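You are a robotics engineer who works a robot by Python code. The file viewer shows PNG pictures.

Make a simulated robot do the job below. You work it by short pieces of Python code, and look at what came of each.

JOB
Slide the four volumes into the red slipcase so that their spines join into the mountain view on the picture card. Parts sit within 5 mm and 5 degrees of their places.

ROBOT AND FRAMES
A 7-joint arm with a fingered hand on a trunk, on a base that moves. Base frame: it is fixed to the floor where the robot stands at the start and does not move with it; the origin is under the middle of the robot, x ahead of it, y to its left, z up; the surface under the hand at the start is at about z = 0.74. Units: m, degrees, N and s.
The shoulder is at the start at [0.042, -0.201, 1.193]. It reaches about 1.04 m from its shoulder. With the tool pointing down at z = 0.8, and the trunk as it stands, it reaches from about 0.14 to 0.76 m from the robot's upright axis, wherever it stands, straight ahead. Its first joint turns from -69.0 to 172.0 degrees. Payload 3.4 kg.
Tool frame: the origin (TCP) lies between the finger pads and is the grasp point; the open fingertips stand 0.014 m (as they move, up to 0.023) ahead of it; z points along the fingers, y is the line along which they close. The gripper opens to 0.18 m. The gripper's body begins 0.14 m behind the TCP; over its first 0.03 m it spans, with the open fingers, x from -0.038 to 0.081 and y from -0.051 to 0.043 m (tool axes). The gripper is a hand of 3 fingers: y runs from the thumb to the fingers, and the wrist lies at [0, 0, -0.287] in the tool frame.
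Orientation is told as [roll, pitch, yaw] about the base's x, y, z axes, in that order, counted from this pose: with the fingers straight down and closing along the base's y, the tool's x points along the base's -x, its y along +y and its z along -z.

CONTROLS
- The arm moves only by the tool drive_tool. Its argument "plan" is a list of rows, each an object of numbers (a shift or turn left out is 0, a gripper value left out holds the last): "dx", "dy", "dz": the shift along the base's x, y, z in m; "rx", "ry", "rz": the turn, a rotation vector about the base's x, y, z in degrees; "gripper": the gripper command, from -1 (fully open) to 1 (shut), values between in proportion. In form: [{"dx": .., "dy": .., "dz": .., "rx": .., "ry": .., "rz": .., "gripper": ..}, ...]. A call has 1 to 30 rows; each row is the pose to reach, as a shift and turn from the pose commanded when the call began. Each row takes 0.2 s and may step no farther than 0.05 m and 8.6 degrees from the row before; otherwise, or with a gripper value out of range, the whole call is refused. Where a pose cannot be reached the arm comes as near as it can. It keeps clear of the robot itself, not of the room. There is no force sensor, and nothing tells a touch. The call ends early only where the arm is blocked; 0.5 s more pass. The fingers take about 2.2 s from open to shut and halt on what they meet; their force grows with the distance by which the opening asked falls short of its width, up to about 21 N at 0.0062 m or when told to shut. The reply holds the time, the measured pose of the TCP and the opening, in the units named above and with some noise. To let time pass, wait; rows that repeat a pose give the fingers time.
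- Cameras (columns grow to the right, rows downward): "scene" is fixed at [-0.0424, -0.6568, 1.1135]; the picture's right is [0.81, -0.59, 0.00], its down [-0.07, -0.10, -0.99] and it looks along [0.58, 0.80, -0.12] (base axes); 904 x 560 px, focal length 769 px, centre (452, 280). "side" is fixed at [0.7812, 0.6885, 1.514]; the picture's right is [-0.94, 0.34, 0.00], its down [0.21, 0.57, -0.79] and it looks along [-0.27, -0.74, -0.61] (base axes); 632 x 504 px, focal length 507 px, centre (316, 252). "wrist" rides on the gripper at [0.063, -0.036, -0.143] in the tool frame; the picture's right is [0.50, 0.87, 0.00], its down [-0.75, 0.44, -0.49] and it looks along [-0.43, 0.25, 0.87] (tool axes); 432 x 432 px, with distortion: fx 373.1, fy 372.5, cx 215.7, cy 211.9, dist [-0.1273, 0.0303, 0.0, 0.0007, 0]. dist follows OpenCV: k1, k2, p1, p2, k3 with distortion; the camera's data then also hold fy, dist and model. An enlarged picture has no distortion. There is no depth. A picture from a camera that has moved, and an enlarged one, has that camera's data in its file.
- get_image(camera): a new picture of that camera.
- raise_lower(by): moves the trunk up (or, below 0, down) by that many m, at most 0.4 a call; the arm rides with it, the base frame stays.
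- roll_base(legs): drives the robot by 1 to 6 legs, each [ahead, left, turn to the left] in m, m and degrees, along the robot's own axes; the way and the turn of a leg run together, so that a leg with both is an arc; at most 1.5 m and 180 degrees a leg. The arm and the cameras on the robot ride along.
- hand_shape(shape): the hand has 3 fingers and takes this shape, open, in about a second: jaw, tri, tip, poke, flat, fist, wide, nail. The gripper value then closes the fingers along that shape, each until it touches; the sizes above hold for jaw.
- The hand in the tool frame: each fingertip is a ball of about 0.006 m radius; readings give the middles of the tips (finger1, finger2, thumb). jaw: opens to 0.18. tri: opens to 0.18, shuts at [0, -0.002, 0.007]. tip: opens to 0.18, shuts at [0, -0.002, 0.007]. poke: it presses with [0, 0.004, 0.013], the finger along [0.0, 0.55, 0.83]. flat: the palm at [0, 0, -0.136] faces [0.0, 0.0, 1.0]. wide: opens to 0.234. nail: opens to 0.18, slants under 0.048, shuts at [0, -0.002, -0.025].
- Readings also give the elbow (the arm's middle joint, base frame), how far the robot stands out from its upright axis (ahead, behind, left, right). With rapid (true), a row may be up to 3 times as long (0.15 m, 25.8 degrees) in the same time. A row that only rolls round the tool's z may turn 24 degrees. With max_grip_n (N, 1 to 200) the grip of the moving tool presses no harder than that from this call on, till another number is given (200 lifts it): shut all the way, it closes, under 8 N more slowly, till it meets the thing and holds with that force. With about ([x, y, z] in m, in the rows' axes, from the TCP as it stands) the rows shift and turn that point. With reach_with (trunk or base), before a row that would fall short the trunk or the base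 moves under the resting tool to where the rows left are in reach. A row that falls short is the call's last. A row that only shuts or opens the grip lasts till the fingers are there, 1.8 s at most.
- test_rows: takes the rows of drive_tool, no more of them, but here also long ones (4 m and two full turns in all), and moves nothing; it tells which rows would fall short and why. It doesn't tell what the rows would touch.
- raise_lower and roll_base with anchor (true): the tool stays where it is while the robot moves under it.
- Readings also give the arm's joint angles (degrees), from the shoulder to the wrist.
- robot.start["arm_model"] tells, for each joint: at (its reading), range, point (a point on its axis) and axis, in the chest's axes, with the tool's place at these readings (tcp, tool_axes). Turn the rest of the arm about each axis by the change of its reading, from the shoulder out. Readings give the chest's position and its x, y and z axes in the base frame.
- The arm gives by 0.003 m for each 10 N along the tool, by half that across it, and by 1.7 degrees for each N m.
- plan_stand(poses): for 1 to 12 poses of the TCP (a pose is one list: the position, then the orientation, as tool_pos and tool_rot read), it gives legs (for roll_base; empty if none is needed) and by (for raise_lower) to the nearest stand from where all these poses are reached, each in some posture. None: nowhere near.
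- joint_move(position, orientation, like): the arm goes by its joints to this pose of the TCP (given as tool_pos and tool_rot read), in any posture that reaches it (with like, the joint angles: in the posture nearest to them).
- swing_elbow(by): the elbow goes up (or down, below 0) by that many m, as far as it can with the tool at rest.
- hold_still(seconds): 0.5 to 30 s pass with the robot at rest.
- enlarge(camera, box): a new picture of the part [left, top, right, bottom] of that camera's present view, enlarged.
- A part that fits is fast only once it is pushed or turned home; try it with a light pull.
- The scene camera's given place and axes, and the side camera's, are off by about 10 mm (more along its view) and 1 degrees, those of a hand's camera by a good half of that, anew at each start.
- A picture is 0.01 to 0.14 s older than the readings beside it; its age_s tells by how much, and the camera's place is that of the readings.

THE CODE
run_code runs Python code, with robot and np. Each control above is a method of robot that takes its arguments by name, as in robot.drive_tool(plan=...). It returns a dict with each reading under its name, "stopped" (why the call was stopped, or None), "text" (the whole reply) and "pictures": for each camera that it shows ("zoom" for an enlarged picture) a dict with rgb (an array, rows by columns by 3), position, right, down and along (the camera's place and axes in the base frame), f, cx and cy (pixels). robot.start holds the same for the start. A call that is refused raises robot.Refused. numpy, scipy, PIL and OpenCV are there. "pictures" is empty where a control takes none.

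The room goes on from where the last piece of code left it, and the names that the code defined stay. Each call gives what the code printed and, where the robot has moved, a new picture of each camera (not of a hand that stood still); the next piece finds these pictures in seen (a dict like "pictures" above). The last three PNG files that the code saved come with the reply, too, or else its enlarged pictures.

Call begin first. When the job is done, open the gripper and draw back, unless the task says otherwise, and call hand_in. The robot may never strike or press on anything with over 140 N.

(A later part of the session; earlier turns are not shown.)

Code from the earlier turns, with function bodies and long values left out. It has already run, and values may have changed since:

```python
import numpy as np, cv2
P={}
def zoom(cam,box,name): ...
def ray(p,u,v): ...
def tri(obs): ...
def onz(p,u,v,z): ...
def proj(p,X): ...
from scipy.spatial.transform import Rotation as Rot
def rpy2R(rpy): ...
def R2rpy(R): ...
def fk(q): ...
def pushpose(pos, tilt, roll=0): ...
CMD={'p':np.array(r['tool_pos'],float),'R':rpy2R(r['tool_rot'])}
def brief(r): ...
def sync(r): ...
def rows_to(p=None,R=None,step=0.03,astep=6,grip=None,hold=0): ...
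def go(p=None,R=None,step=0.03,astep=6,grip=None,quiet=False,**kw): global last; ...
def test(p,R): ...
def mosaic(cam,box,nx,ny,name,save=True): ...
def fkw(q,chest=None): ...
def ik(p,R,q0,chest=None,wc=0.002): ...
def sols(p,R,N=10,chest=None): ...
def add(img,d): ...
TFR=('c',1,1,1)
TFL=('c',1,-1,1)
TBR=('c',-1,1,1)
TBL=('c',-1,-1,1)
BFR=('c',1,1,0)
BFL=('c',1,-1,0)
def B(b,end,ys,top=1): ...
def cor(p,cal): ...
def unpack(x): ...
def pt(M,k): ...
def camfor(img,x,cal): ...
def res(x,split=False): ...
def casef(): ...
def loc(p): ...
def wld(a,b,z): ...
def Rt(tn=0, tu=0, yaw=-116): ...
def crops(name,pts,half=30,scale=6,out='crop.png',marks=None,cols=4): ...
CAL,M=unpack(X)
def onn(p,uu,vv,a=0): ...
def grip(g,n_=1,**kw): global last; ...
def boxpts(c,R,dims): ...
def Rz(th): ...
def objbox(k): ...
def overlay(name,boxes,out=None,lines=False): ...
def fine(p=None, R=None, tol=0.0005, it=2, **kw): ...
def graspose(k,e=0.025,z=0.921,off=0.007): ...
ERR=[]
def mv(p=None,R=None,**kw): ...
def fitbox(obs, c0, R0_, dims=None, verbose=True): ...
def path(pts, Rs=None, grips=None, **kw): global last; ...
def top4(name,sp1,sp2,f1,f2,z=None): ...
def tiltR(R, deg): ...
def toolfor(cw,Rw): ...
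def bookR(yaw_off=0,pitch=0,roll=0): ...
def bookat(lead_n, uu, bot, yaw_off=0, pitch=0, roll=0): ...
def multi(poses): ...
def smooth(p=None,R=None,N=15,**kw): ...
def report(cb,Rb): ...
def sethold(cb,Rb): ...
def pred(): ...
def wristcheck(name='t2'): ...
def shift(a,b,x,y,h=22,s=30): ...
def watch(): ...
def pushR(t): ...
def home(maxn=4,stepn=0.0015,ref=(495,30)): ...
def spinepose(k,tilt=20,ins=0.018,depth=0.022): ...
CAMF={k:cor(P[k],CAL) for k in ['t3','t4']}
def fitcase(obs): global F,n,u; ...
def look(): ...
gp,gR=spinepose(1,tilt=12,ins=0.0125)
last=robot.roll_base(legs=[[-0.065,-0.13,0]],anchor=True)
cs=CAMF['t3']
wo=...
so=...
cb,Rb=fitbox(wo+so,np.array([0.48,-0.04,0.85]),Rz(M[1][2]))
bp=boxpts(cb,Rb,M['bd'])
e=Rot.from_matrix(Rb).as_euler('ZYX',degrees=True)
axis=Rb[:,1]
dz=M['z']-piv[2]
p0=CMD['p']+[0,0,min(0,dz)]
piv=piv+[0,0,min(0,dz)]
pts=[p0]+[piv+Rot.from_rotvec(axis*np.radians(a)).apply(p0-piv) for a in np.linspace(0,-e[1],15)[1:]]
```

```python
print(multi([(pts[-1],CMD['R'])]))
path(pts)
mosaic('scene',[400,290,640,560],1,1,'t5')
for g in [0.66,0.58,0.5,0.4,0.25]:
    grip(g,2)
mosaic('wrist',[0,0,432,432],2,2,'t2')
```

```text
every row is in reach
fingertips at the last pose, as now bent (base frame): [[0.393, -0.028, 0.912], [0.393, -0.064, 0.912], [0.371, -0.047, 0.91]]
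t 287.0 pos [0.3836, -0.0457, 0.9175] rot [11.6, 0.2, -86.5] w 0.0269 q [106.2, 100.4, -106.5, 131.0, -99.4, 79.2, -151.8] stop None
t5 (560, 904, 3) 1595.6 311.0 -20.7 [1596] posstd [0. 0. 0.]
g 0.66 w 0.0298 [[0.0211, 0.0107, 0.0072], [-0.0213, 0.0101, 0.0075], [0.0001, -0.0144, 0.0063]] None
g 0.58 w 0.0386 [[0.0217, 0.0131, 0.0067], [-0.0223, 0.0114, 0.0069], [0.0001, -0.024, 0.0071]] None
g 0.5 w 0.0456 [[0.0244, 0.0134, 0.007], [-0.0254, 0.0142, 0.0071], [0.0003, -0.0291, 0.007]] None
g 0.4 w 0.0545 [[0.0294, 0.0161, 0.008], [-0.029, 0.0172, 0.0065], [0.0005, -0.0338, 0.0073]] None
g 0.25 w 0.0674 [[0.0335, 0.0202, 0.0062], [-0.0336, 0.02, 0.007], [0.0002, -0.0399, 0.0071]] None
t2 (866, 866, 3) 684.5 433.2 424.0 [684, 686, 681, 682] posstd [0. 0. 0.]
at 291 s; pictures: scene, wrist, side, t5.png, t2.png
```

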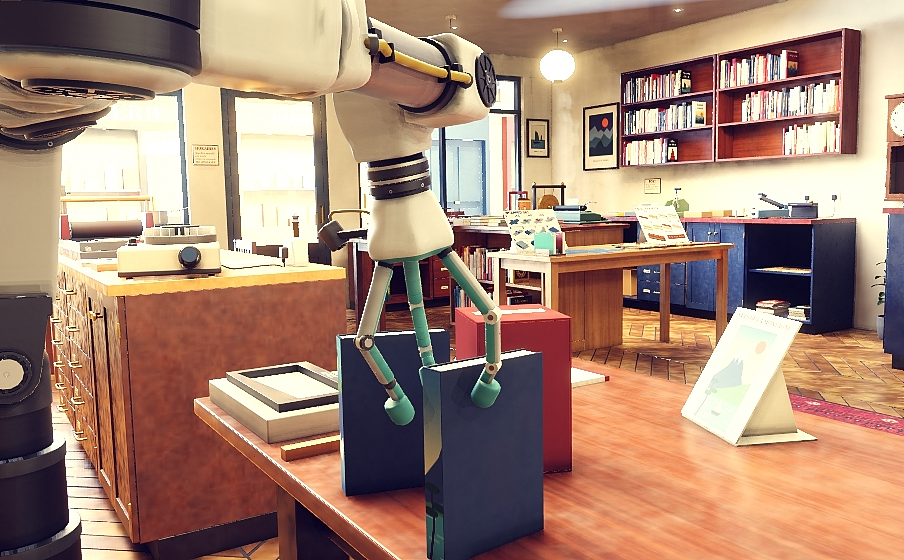

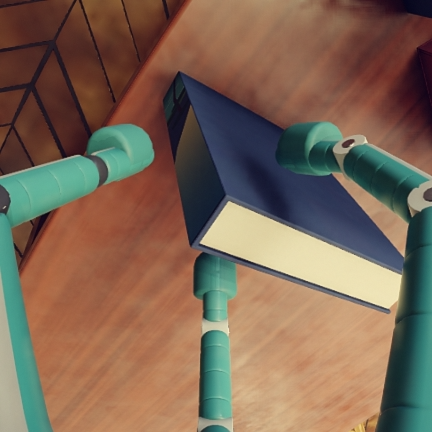

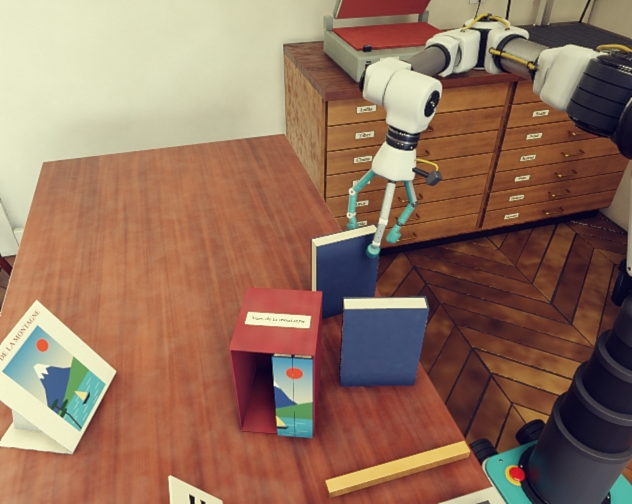

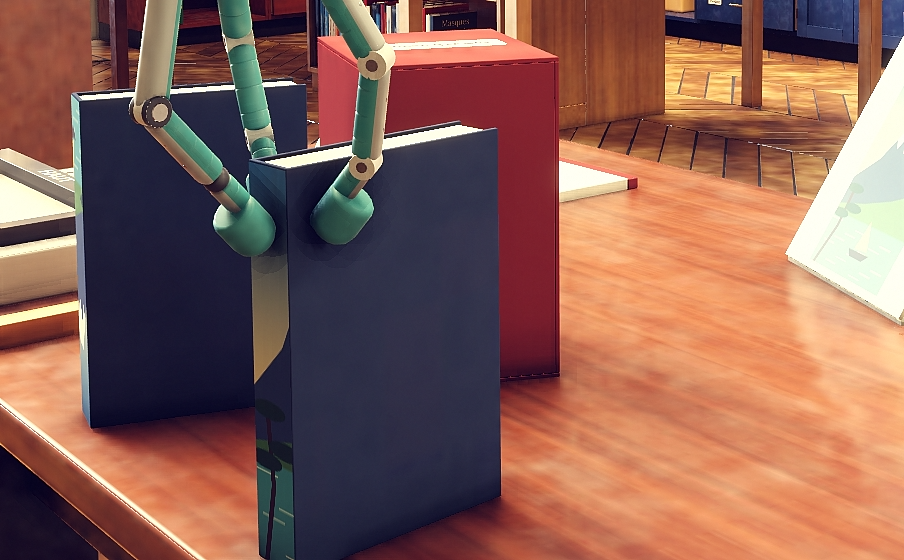

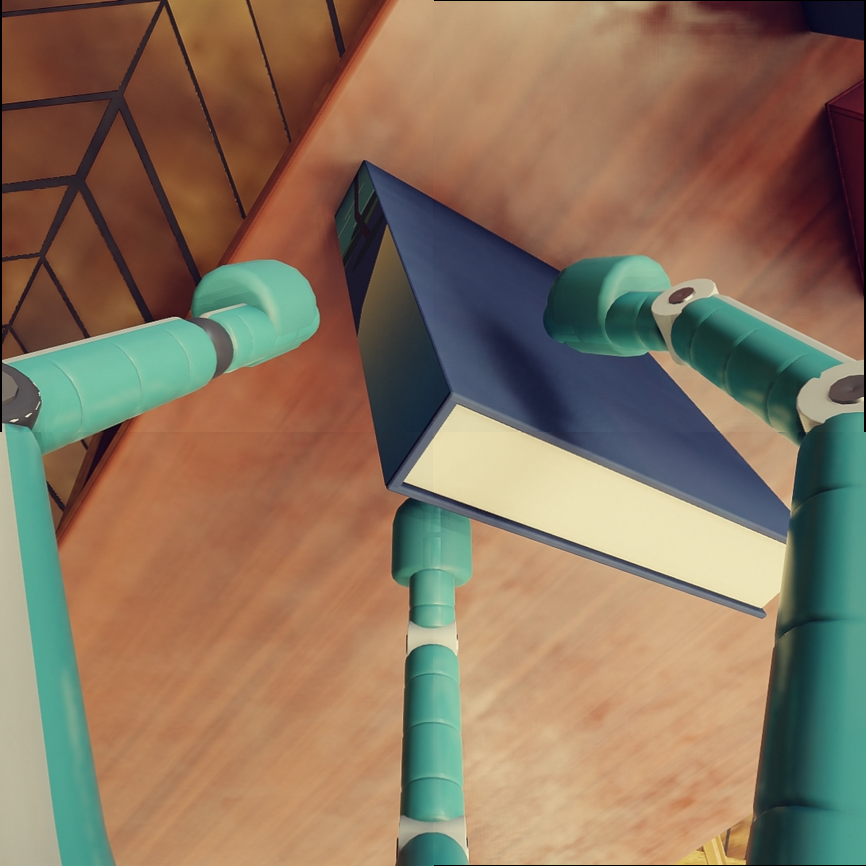

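```python
cc=cor(P['t2'],CAL); zt=M['z']+M['bd'][2]
a,b,c_=[onz(cc,*uv,zt) for uv in [(452,391),(386,488),(766,618)]]
d=b-c_; th=np.arctan2(d[1],d[0]); ctr=(a+b)/2-np.array([np.cos(th),np.sin(th),0])*0.0695; print(a,b,c_,np.degrees(th)%360,ctr)
M[1]=np.array([ctr[0],ctr[1],th])
gp,gR=spinepose(1,tilt=15,ins=0.0205,depth=0.023); print(gp,gp-CMD['p'],multi([(gp,gR)]))
mv(gp,gR,step=0.004,astep=1.5)
mosaic('wrist',[0,0,432,432],2,2,'t1')
for g in [0.4,0.5,0.58,0.64,0.72,1]:
    grip(g,2)
smooth(CMD['p']+[0,0,0.025],N=9); print(last['fingertips'])
mosaic('wrist',[0,0,432,432],2,2,'t2')
mosaic('scene',[400,290,640,560],1,1,'t5')
```

```text
[ 0.375  -0.0318  0.9389] [ 0.3762 -0.0616  0.9389] [ 0.5174 -0.0552  0.9389] 182.60212530045513 [ 0.445  -0.0435  0.9389]
[ 0.3961 -0.0458  0.9159] [0.0145 0.0004 0.0005] every row is in reach
fingertips at the last pose, as now bent (base frame): [[0.416, -0.011, 0.915], [0.419, -0.079, 0.915], [0.36, -0.048, 0.9]]
t 292.2 pos [0.3973, -0.0461, 0.9178] rot [14.2, 0.2, -87.7] w 0.0674 q [106.0, 100.3, -106.5, 131.0, -101.1, 76.7, -150.4] stop None
t1 (866, 866, 3) 684.5 433.2 424.0 [684, 686, 681, 682] posstd [0. 0. 0.]
g 0.4 w 0.0538 [[0.0286, 0.0157, 0.007], [-0.0275, 0.0163, 0.0065], [0.0002, -0.0325, 0.0078]] None
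g 0.5 w 0.0441 [[0.0248, 0.013, 0.0067], [-0.0242, 0.0141, 0.007], [0.0, -0.0302, 0.0089]] None
g 0.58 w 0.0377 [[0.0205, 0.0106, 0.0064], [-0.0187, 0.0099, 0.0063], [-0.0001, -0.0226, 0.0071]] None
g 0.64 w 0.0367 [[0.019, 0.0097, 0.0048], [-0.0175, 0.0078, 0.0054], [-0.0005, -0.0187, 0.0044]] None
g 0.72 w 0.0361 [[0.019, 0.0097, 0.0048], [-0.0176, 0.0086, 0.0047], [-0.0003, -0.0173, 0.0045]] None
g 1 w 0.0363 [[0.019, 0.0097, 0.0048], [-0.0176, 0.0086, 0.0047], [-0.0003, -0.0173, 0.0045]] None
t 300.3 pos [0.3964, -0.0462, 0.9415] rot [14.1, 0.4, -87.6] w 0.0342 q [106.0, 100.5, -100.9, 131.2, -97.2, 80.9, -151.0] stop None
[[0.0183, 0.0114, 0.0059], [-0.0177, 0.0105, 0.0054], [-0.0007, -0.016, 0.0049]]
t2 (866, 866, 3) 684.5 433.2 424.0 [684, 686, 681, 682] posstd [0. 0. 0.]
t5 (560, 904, 3) 1595.6 311.0 -20.7 [1596] posstd [0. 0. 0.]
at 300 s; pictures: scene, wrist, side, t1.png, t2.png, t5.png
```

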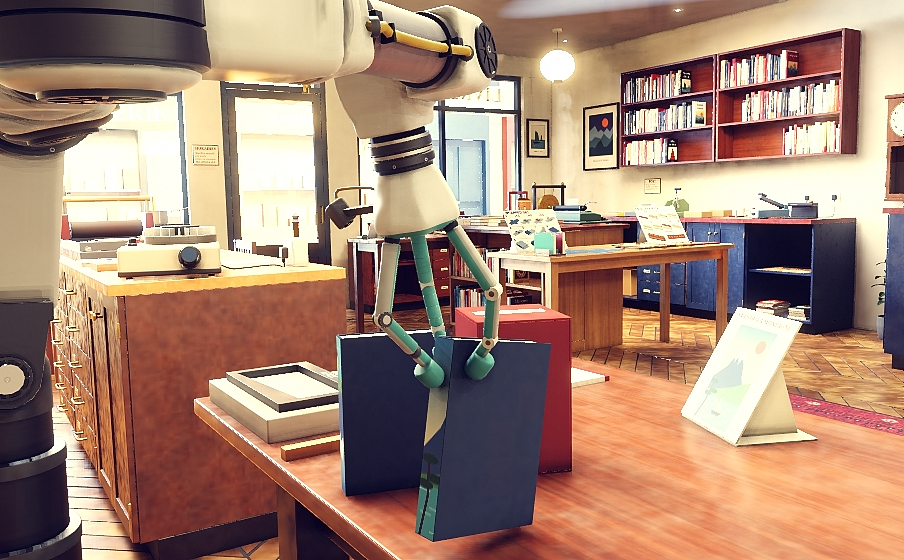

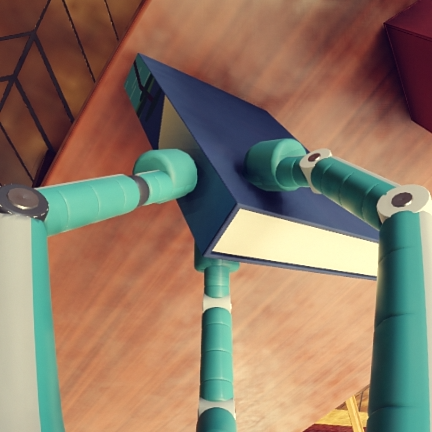

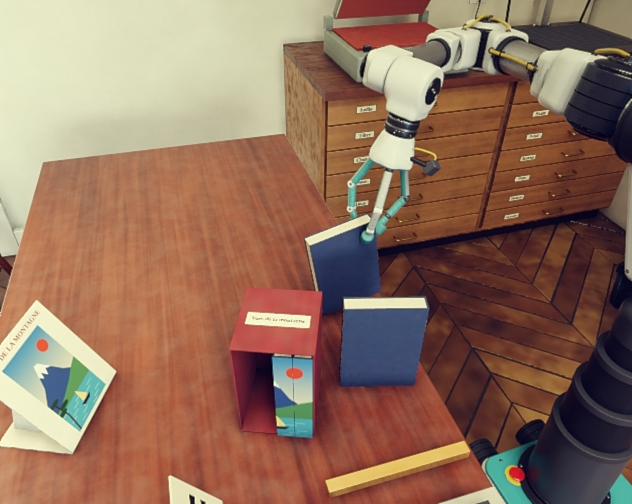

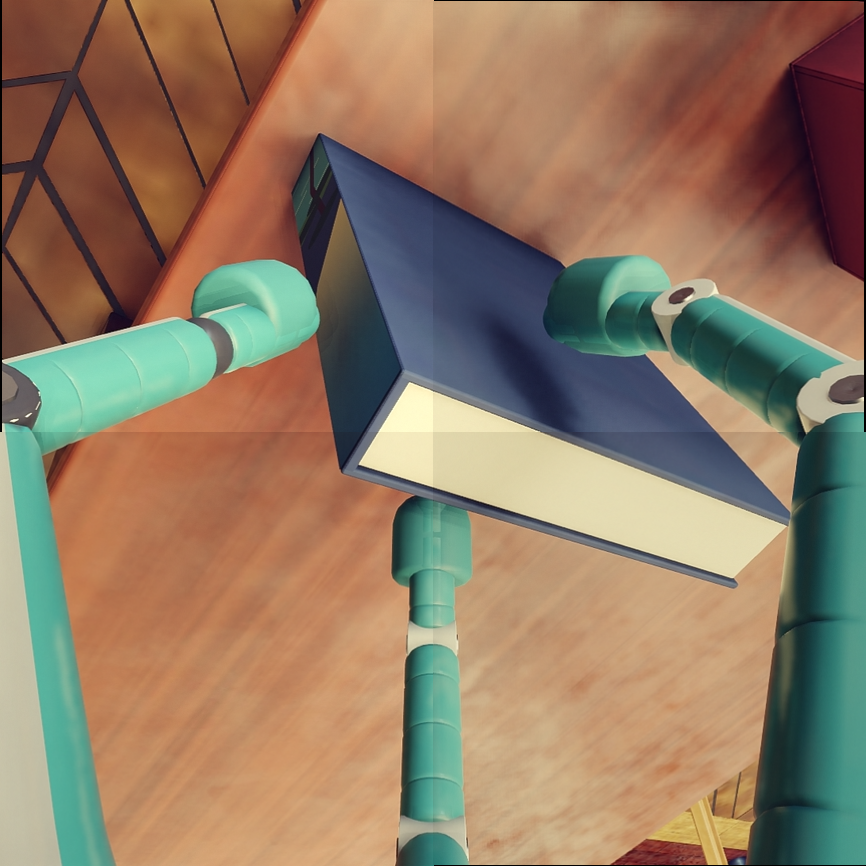

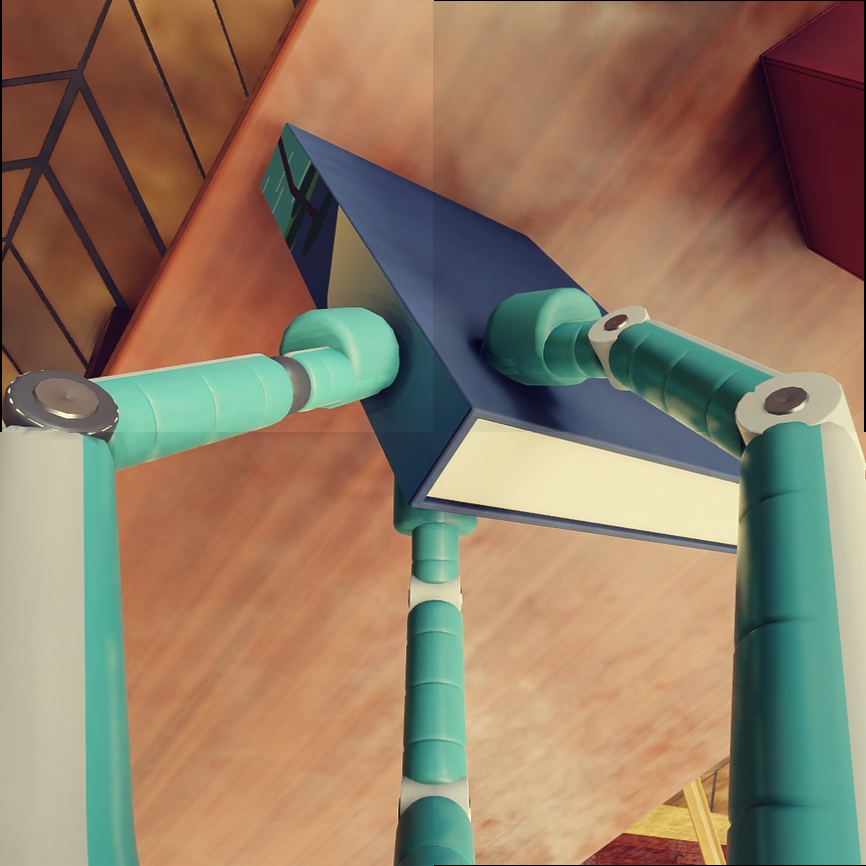

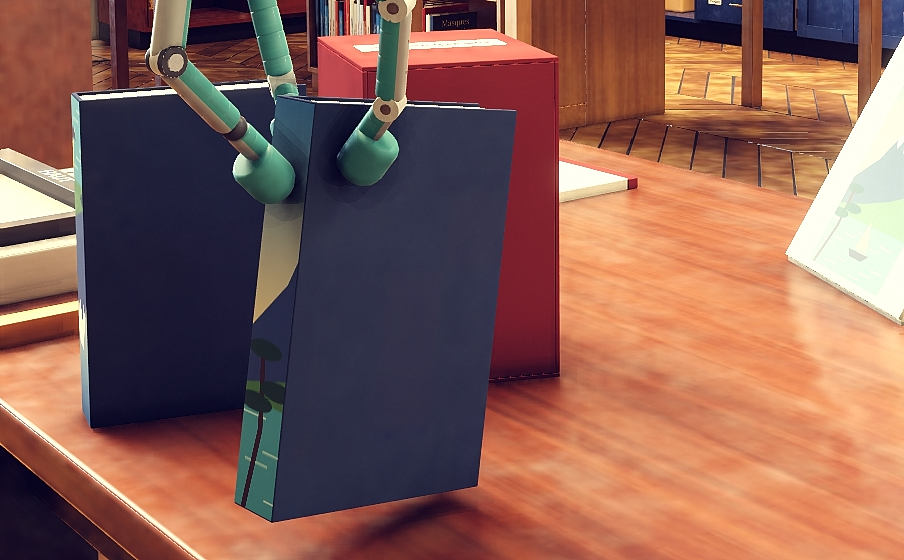

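```python
wo=[('t2',(1,-1,1),(472,407)),('t2',(1,1,1),(410,505)),('t2',(1,-1,-1),(287,123)),('t2',(1,1,-1),(260,187)),('t2',(-1,-1,-1),(526,235))]
so=[('t5',(1,1,1),(315,101)),('t5',(1,-1,1),(276,96)),('t5',(1,1,-1),(272,522)),('t5',(1,-1,-1),(234,501)),('t5',(-1,1,1),(516,111)),('t5',(-1,1,-1),(478,487))]
cb,Rb=fitbox(wo+so,np.array([0.45,-0.04,0.86]),Rz(M[1][2])); print(boxpts(cb,Rb,M['bd'])[:,2]); sethold(cb,Rb)
smooth(CMD['p']+[0.08,-0.01,0.012],Rz(np.radians(-40))@CMD['R'],N=18); print(last['fingertips'])
last=robot.roll_base(legs=[[0.065,0.13,0]],anchor=True); brief(last); print(last['robot x, y, heading'],np.array(last['tool_pos'])-CMD['p'],last['fingertips'])
p1=CMD['p']+[0,0,0.215]
tp,tR=toolfor(*bookat(0.045,0.01,0.975,pitch=-9)); print(tp,R2rpy(tR))
print(multi([(p1,CMD['R']),(tp,tR),toolfor(*bookat(0.045,0.01,0.78,pitch=-9)),toolfor(*bookat(0.02,0.02,0.78,pitch=7)),toolfor(*bookat(0.01,0.02,0.745,pitch=7)),toolfor(*bookat(-0.03,0.046,0.745,pitch=7))]))
mosaic('wrist',[0,0,432,432],2,2,'t2')
```

```text
centre [ 0.443  -0.0438  0.8595] yaw,pitch,roll [-176.6199   -9.3764    0.292 ] res [ 0.8  1.1 -0.1 -0.3 -1.2  0.4  0.2 -0.5  1.3  2.2 -0.8  1.6  0.2 -0.7
 -1.   0.9  0.2  2.6 -0.3 -0.1 -0.7 -0.4]
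[0.9688 0.7729 0.9686 0.7728 0.9461 0.7503 0.946  0.7501]
hold [-0.0002  0.0243  0.0908] [ -90.8427   24.3749 -179.929 ]
t 304.2 pos [0.4774, -0.0574, 0.9525] rot [14.5, 0.2, -127.6] w 0.0342 q [103.7, 82.6, -97.9, 120.2, -101.5, 88.2, -104.8] stop None
[[0.019, 0.0118, 0.0059], [-0.0179, 0.0107, 0.0056], [-0.0003, -0.0166, 0.0056]]
t 307.8 pos [0.4756, -0.0612, 0.9534] rot [14.3, 0.1, -127.7] w 0.0342 q [101.4, 103.7, -91.9, 117.5, -100.4, 87.3, -128.9] stop None
[0.1058, 0.4526, 0.1] [-0.0005 -0.0054  0.0005] [[0.019, 0.0118, 0.0059], [-0.0179, 0.0107, 0.0056], [-0.0003, -0.0166, 0.0056]]
[0.738  0.3351 1.1651] [ 15.3724   0.2935 154.4095]
would fall short: row 2, 3, 4, 5, 6 (row 2: joint 2, 6 at its end (1 is at the shoulder); short by 0.103 m and 17.0 degrees; another posture of the arm reaches the last pose; with reach_with the robot looks for a place from which the rows are in reach)
fingertips at the last pose, as now bent (base frame): [[0.771, 0.271, 0.902], [0.738, 0.288, 0.901], [0.765, 0.302, 0.887]]
t2 (866, 866, 3) 684.5 433.2 424.0 [684, 686, 681, 682] posstd [0. 0. 0.]
at 308 s; pictures: scene, wrist, side, t2.png
```

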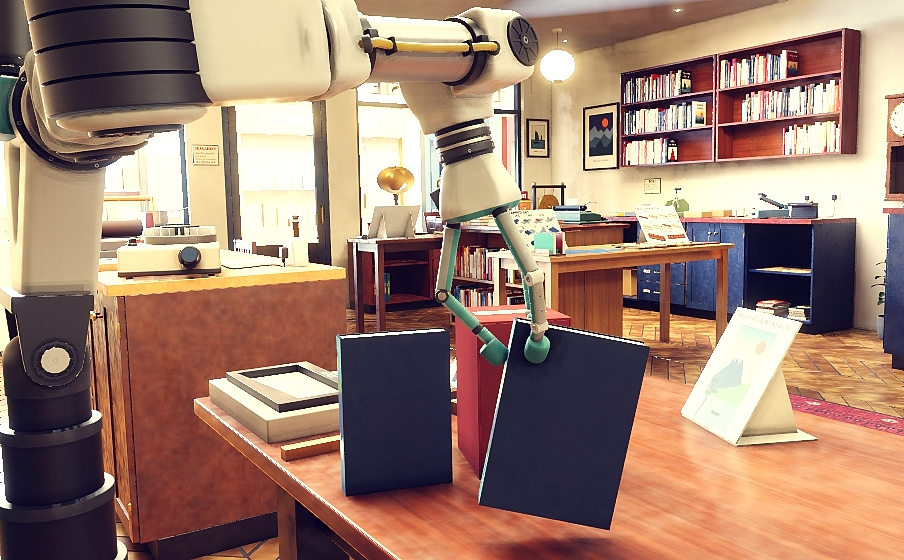

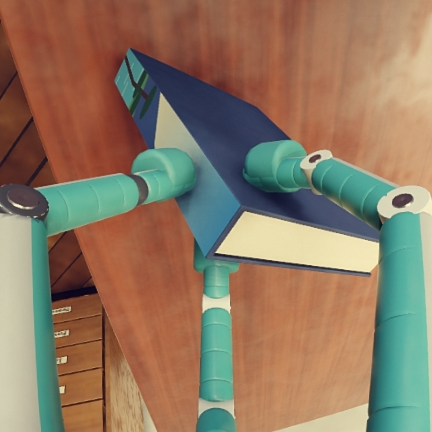

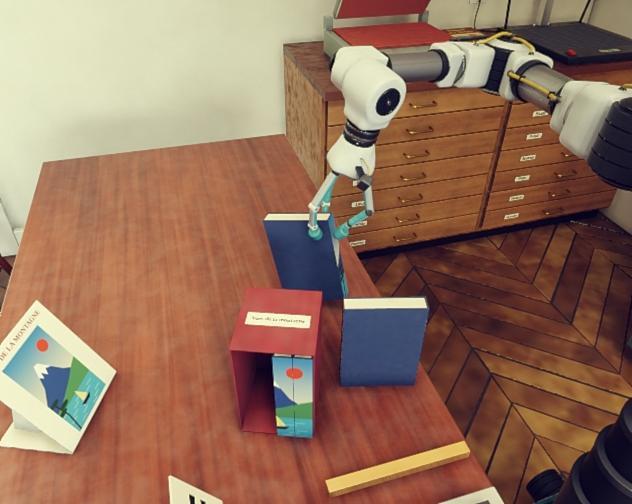

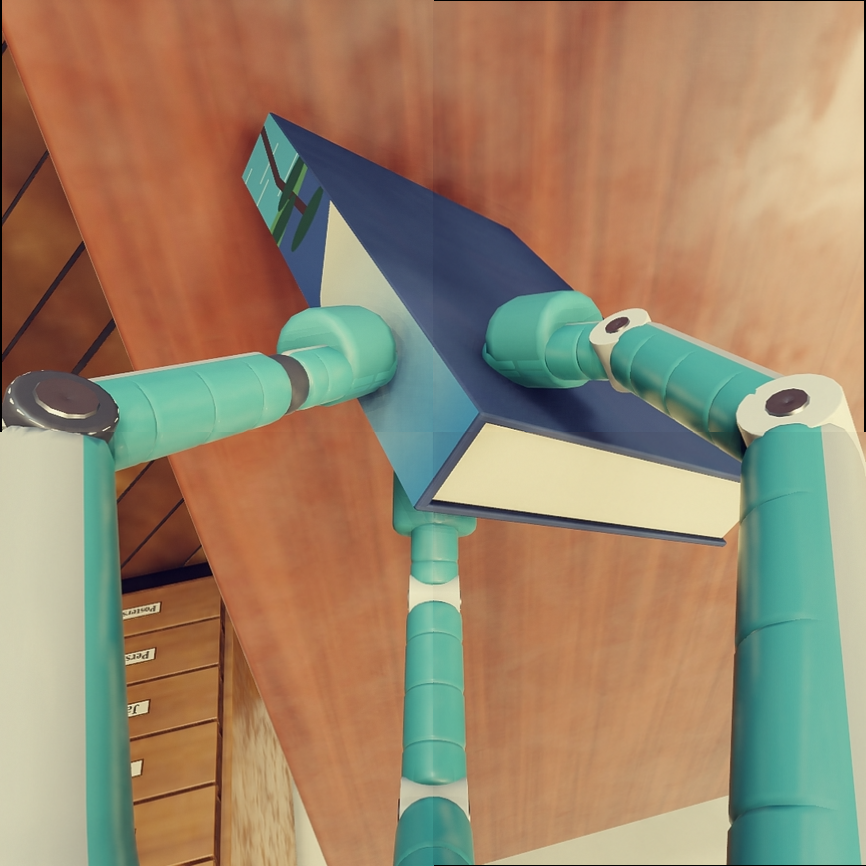

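```python
CMD['p']=CMD['p']+np.array([0,-0.005,0.0005])
pa=CMD['p']+[0.14,-0.01,0.01]; Ra=Rz(np.radians(-15))@CMD['R']
p1=pa+[0,0,0.205]
print(multi([(pa,Ra),(p1,Ra),(tp,tR),toolfor(*bookat(0.045,0.01,0.78,pitch=-9)),toolfor(*bookat(0.02,0.02,0.78,pitch=7)),toolfor(*bookat(0.01,0.02,0.745,pitch=7)),toolfor(*bookat(-0.03,0.046,0.745,pitch=7))]))
```

```text
every row is in reach
fingertips at the last pose, as now bent (base frame): [[0.771, 0.276, 0.901], [0.738, 0.293, 0.9], [0.765, 0.307, 0.887]]
at 308 s; pictures: scene, wrist, side
```

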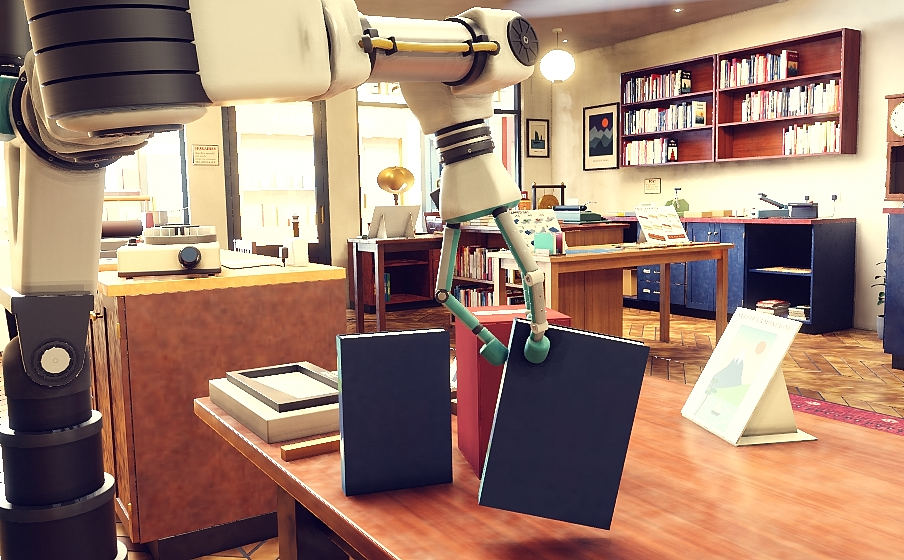

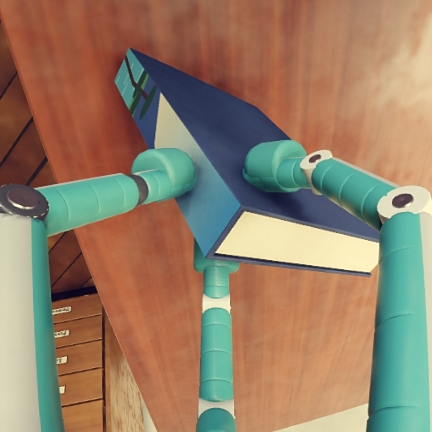

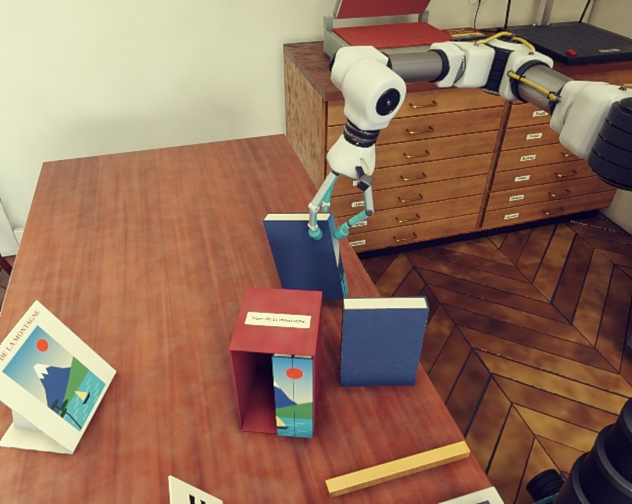

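```python
smooth(pa,Ra,N=18)
smooth(p1,Ra,N=20); print(last['fingertips'])
t=test(tp,tR); print(t)
if t.startswith('every'):
    smooth(tp,tR,N=30); print(last['fingertips'])
    mosaic('wrist',[0,0,432,432],2,2,'t2')
    mosaic('scene',[420,130,560,300],1,1,'t6')
```

```text
t 311.9 pos [0.6166, -0.0699, 0.9635] rot [14.6, 0.4, -142.7] w 0.0342 q [98.0, 81.2, -89.1, 94.7, -102.3, 89.3, -114.5] stop None
t 317.2 pos [0.6161, -0.0705, 1.1697] rot [14.6, 0.0, -142.6] w 0.0342 q [112.4, 72.5, -76.2, 83.8, -102.4, 115.6, -122.1] stop None
[[0.019, 0.0118, 0.0059], [-0.0179, 0.0107, 0.0056], [-0.0003, -0.0166, 0.0056]]
every row is in reach
fingertips at the last pose, as now bent (base frame): [[0.75, 0.316, 1.162], [0.717, 0.333, 1.162], [0.745, 0.349, 1.156]]
t 323.6 pos [0.7389, 0.3352, 1.165] rot [14.9, 0.6, 154.2] w 0.034 q [121.1, 13.7, -111.1, 47.9, -70.1, 110.4, -35.2] stop None
[[0.019, 0.0118, 0.0059], [-0.0179, 0.0107, 0.0056], [-0.0003, -0.0166, 0.0056]]
t2 (866, 866, 3) 684.5 433.2 424.0 [684, 686, 681, 682] posstd [0. 0. 0.]
t6 (560, 904, 3) 2534.1 326.8 494.1 [2534] posstd [0. 0. 0.]
at 324 s; pictures: scene, wrist, side, t2.png, t6.png
```

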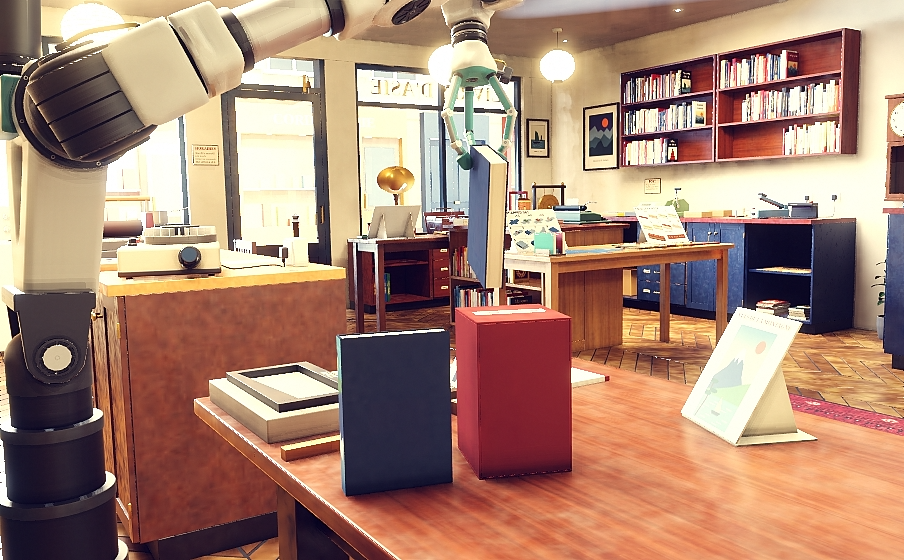

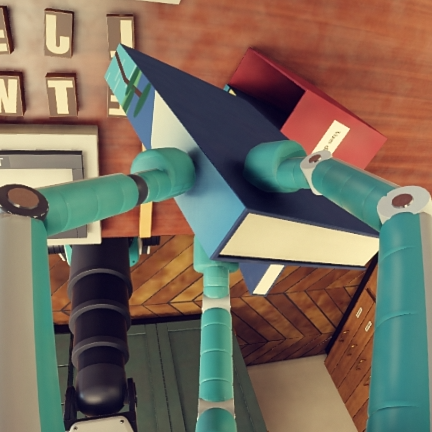

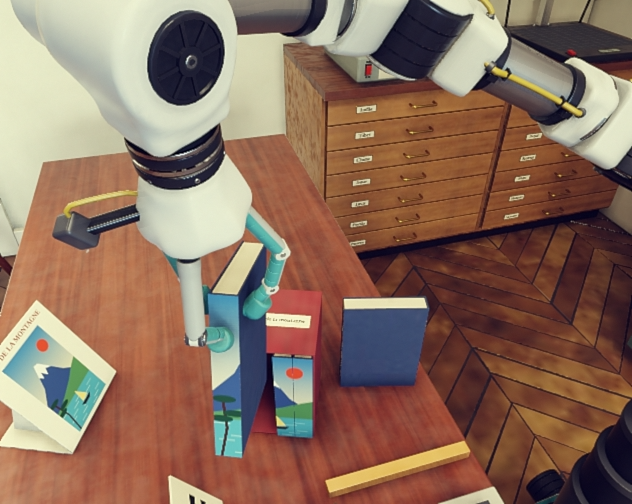

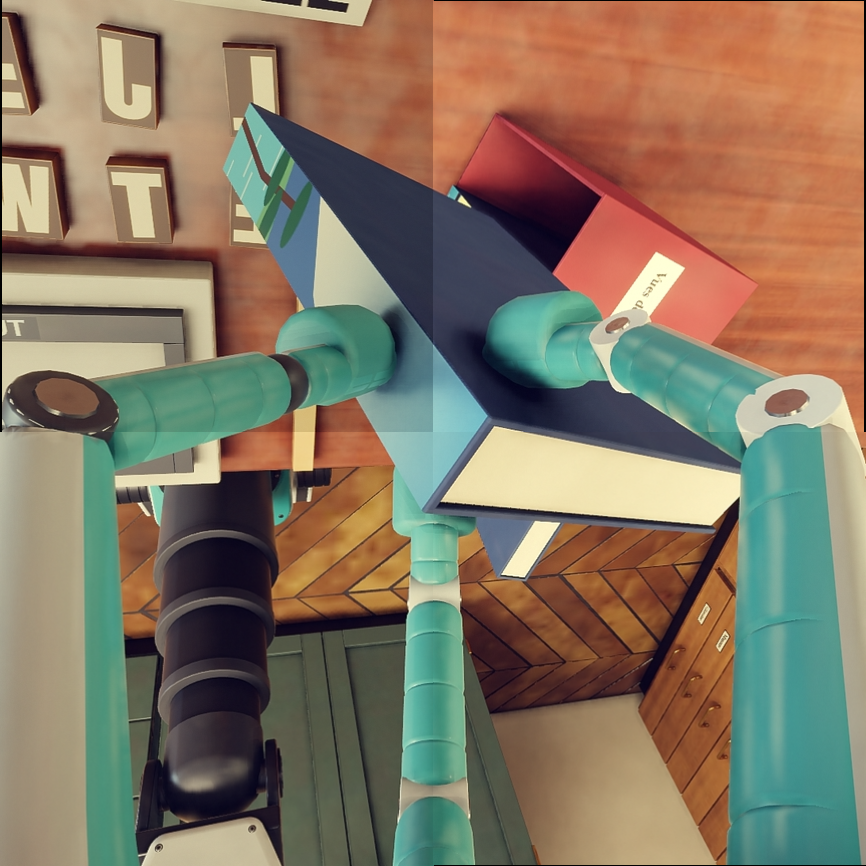

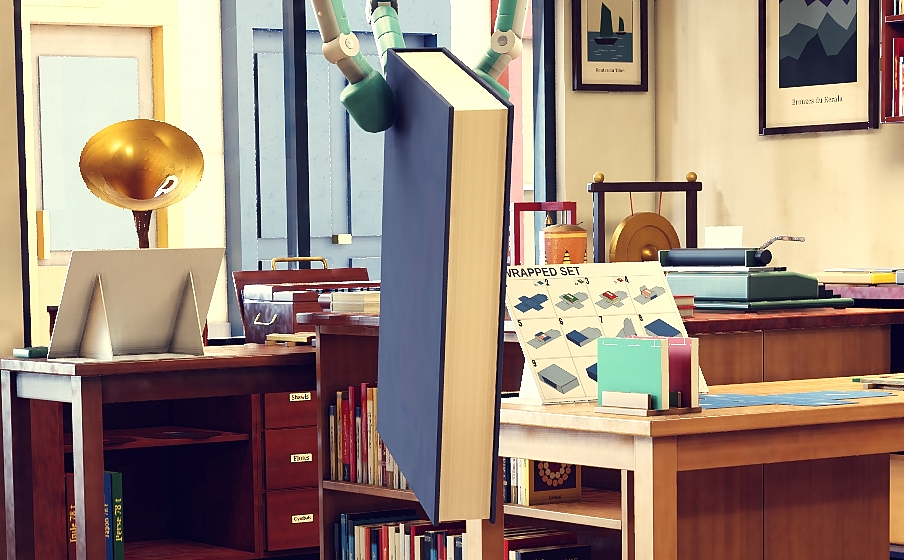

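```python
so=[('t6',(-1,1,1),(448,106)),('t6',(-1,-1,1),(514,104)),('t6',(-1,1,-1),(433,525)),('t6',(-1,-1,-1),(496,524)),('t6',(1,1,1),(386,48)),('t6',(1,1,-1),(377,430))]
wo=[('t2',(1,-1,1),(490,415)),('t2',(1,1,1),(424,512)),('t2',(1,-1,-1),(251,101)),('t2',(1,1,-1),(223,167)),('t2',(-1,1,1),(714,533))]
cb,Rb=fitbox(so+wo,*pred()); report(cb,Rb); sethold(cb,Rb)
e=Rot.from_matrix(Rz(M['c'][2]).T@Rb).as_euler('ZYX',degrees=True)
tp,tR=toolfor(*bookat(0.065,0.005,0.78,pitch=e[1])); print(tp-CMD['p'],test(tp,tR))
smooth(tp,tR,N=20)
tp,tR=toolfor(*bookat(0.02,0.018,0.78,pitch=2.5)); print(tp,R2rpy(tR),test(tp,tR))
smooth(tp,tR,N=18); print(last['fingertips'])
last=robot.hold_still(seconds=1)
look()
```

```text
centre [0.7207 0.297  1.079 ] yaw,pitch,roll [ 64.1994 -14.6931  -0.4966] res [ 1.  -0.3 -1.6  0.4  1.5  0.  -1.7 -2.  -0.1 -0.9 -0.9 -1.3 -0.2  0.7
  0.2 -3.6  0.4  0.3  1.7 -0.2 -2.2 -3.7]
rel yaw,pitch,roll [ -1.0338 -14.6931  -0.4966]
   spine R top [ 0.1462 -0.0039  1.1926]
   spine R bot [ 0.1965 -0.0012  1.0005]
   spine L top [0.1456 0.0249 1.1928]
   spine L bot [0.1959 0.0275 1.0008]
   fore R top [ 0.0117 -0.0063  1.1573]
   fore R bot [ 0.062  -0.0037  0.9653]
   fore L top [0.0111 0.0225 1.1575]
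   fore L bot [0.0614 0.0251 0.9655]
hold [0.0004 0.0175 0.094 ] [-89.6791  30.064  179.8948]
[-0.0039  0.0054 -0.1854] every row is in reach
fingertips at the last pose, as now bent (base frame): [[0.746, 0.321, 0.977], [0.713, 0.338, 0.977], [0.741, 0.355, 0.97]]
t 328.0 pos [0.7346, 0.3415, 0.9802] rot [14.8, -0.1, 155.2] w 0.034 q [109.1, 17.7, -114.5, 61.0, -73.8, 94.4, -26.9] stop None
[0.7503 0.3443 0.946 ] [ 32.5631  -0.2778 155.499 ] every row is in reach
fingertips at the last pose, as now bent (base frame): [[0.762, 0.325, 0.947], [0.729, 0.341, 0.947], [0.755, 0.356, 0.933]]
t 332.6 pos [0.7504, 0.3444, 0.947] rot [31.9, -0.2, 155.2] w 0.0343 q [101.8, 0.2, -121.8, 35.4, -77.3, 105.9, -36.5] stop None
[[0.019, 0.0118, 0.0059], [-0.0179, 0.0107, 0.0056], [0.0, -0.0177, 0.0053]]
t2 (866, 866, 3) 684.5 433.2 424.0 [684, 686, 681, 682] posstd [0. 0. 0.]
t5 (821, 632, 3) 2208.0 549.2 -277.6 [2208, 2208] posstd [0. 0. 0.]
t4 (560, 904, 3) 3590.0 181.3 140.0 [3590] posstd [0. 0. 0.]
at 334 s; pictures: scene, wrist, side, t2.png, t5.png, t4.png
```

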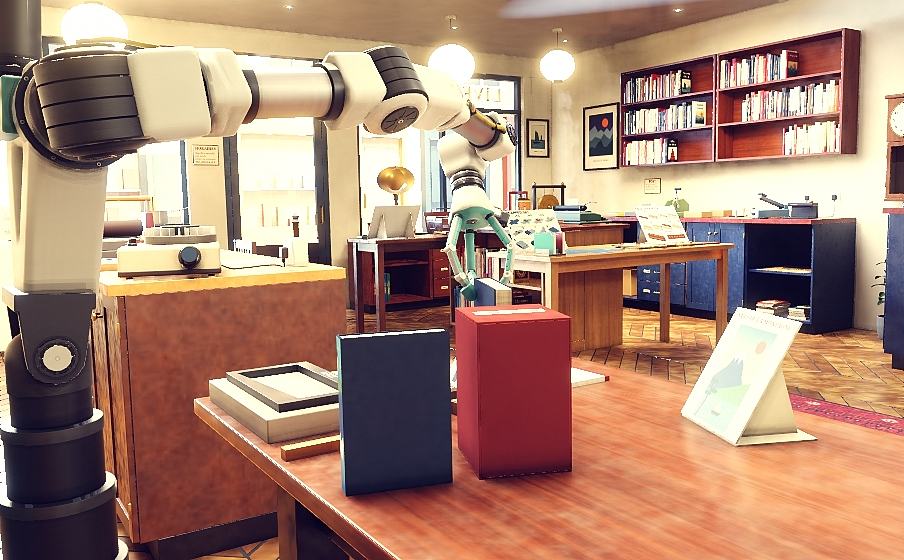

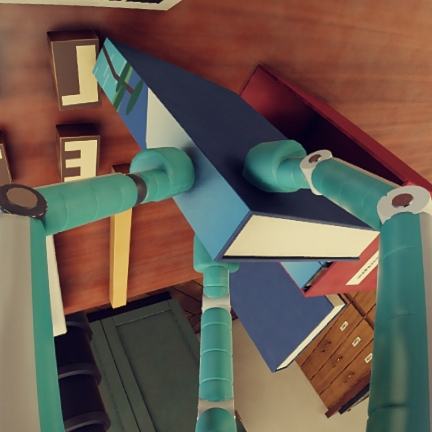

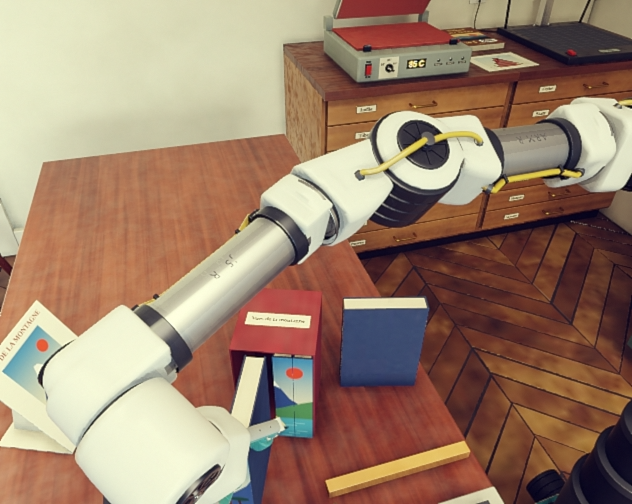

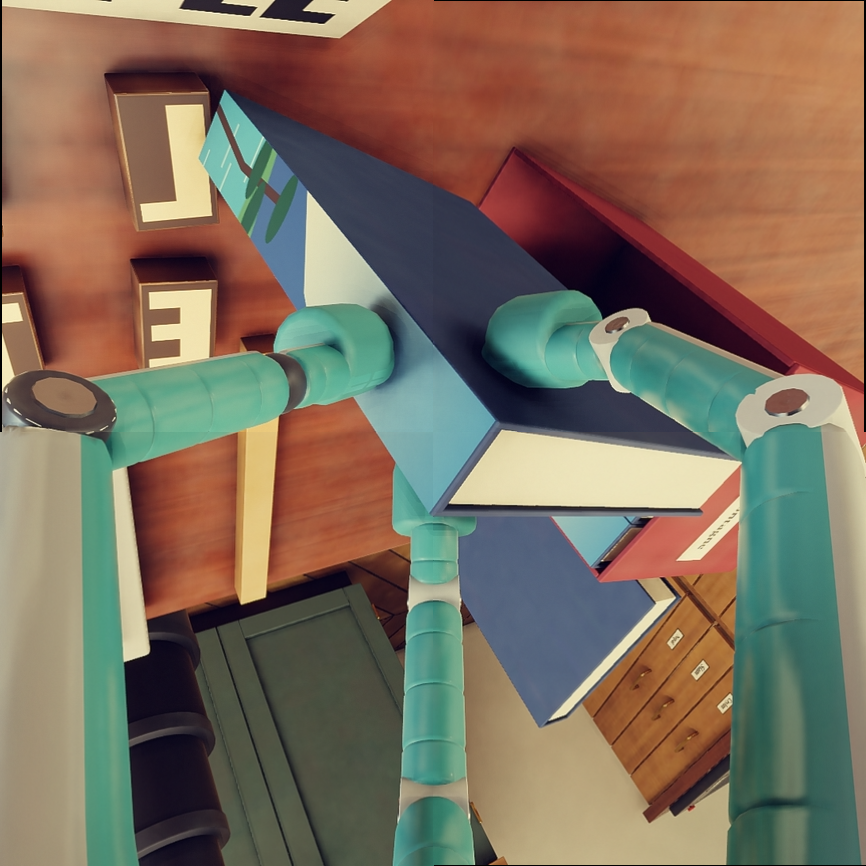

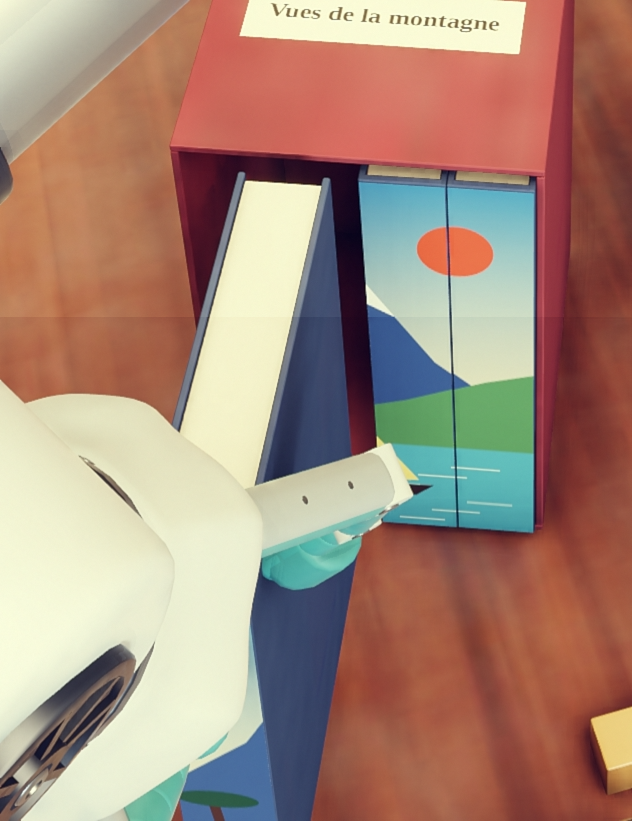

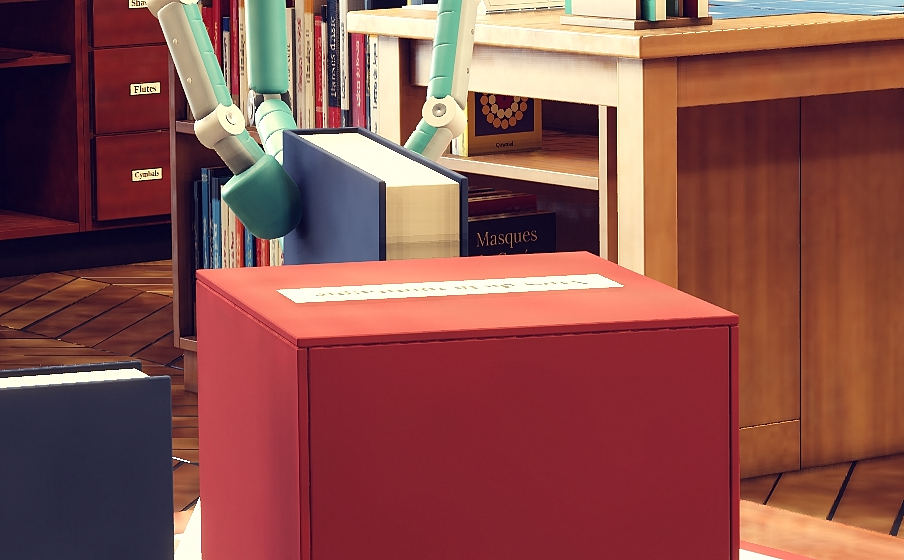

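```python
Ta=np.array([0.7803,0.2906,0.744]);Tb=np.array([0.7920,0.4996,0.744]); print(loc(Ta),loc(Ta+(Tb-Ta)*0.15))
sd_=[('t5',(-1,-1,1),(239,172)),('t5',(-1,1,1),(331,178))]
so=[('t4',(-1,1,1),(379,181)),('t4',(-1,-1,1),(468,177)),('t4',(1,1,1),(283,130)),('t4',(1,-1,1),(363,127))]
wo=[('t2',(1,-1,1),(497,419)),('t2',(1,1,1),(431,515)),('t2',(1,-1,-1),(224,89)),('t2',(1,1,-1),(198,158)),('t2',(-1,1,1),(702,515))]
cb,Rb=fitbox(sd_+so+wo,*pred()); report(cb,Rb); sethold(cb,Rb)
tp,tR=toolfor(*bookat(0.012,0.020,0.764,pitch=0.5)); print(tp,R2rpy(tR),test(tp,tR))
smooth(tp,tR,N=10); print(last['fingertips'])
last=robot.hold_still(seconds=1)
look()
```

```text
[0.123  0.0674 0.744 ] [0.1522 0.0559 0.744 ]
centre [0.7244 0.2897 0.8724] yaw,pitch,roll [65.2496 -1.4574  0.298 ] res [ 2.6 -1.5 -0.7 -1.8  1.7 -0.4 -0.9  0.3  0.1 -1.6 -2.1 -1.4 -0.3 -0.2
 -0.3 -3.2 -0.   0.4 -0.1 -0.3 -1.8 -2.2]
rel yaw,pitch,roll [ 0.0164 -1.4574  0.298 ]
   spine R top [0.1657 0.0032 0.9735]
   spine R bot [0.1707 0.0021 0.775 ]
   spine L top [0.1657 0.032  0.9733]
   spine L bot [0.1707 0.0309 0.7748]
   fore R top [0.0267 0.0032 0.9699]
   fore R bot [0.0318 0.0022 0.7715]
   fore L top [0.0267 0.032  0.9698]
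   fore L bot [0.0318 0.031  0.7713]
hold [-0.0005  0.0113  0.0945] [ -89.7077   34.0214 -179.8225]
[0.7468 0.3306 0.9341] [ 34.5218   0.0118 155.4756] every row is in reach
fingertips at the last pose, as now bent (base frame): [[0.759, 0.311, 0.936], [0.725, 0.328, 0.935], [0.752, 0.342, 0.92]]
t 335.8 pos [0.747, 0.3319, 0.9341] rot [33.9, 0.2, 155.2] w 0.0348 q [101.0, 0.8, -122.9, 36.4, -78.3, 105.6, -35.9] stop None
[[0.019, 0.0118, 0.0059], [-0.0179, 0.0107, 0.0056], [0.0, -0.0177, 0.0053]]
t2 (866, 866, 3) 684.5 433.2 424.0 [684, 686, 681, 682] posstd [0. 0. 0.]
t5 (821, 632, 3) 2208.0 549.2 -277.6 [2208, 2208] posstd [0. 0. 0.]
t4 (560, 904, 3) 3590.0 181.3 140.0 [3590] posstd [0. 0. 0.]
at 337 s; pictures: scene, wrist, side, t2.png, t5.png, t4.png
```

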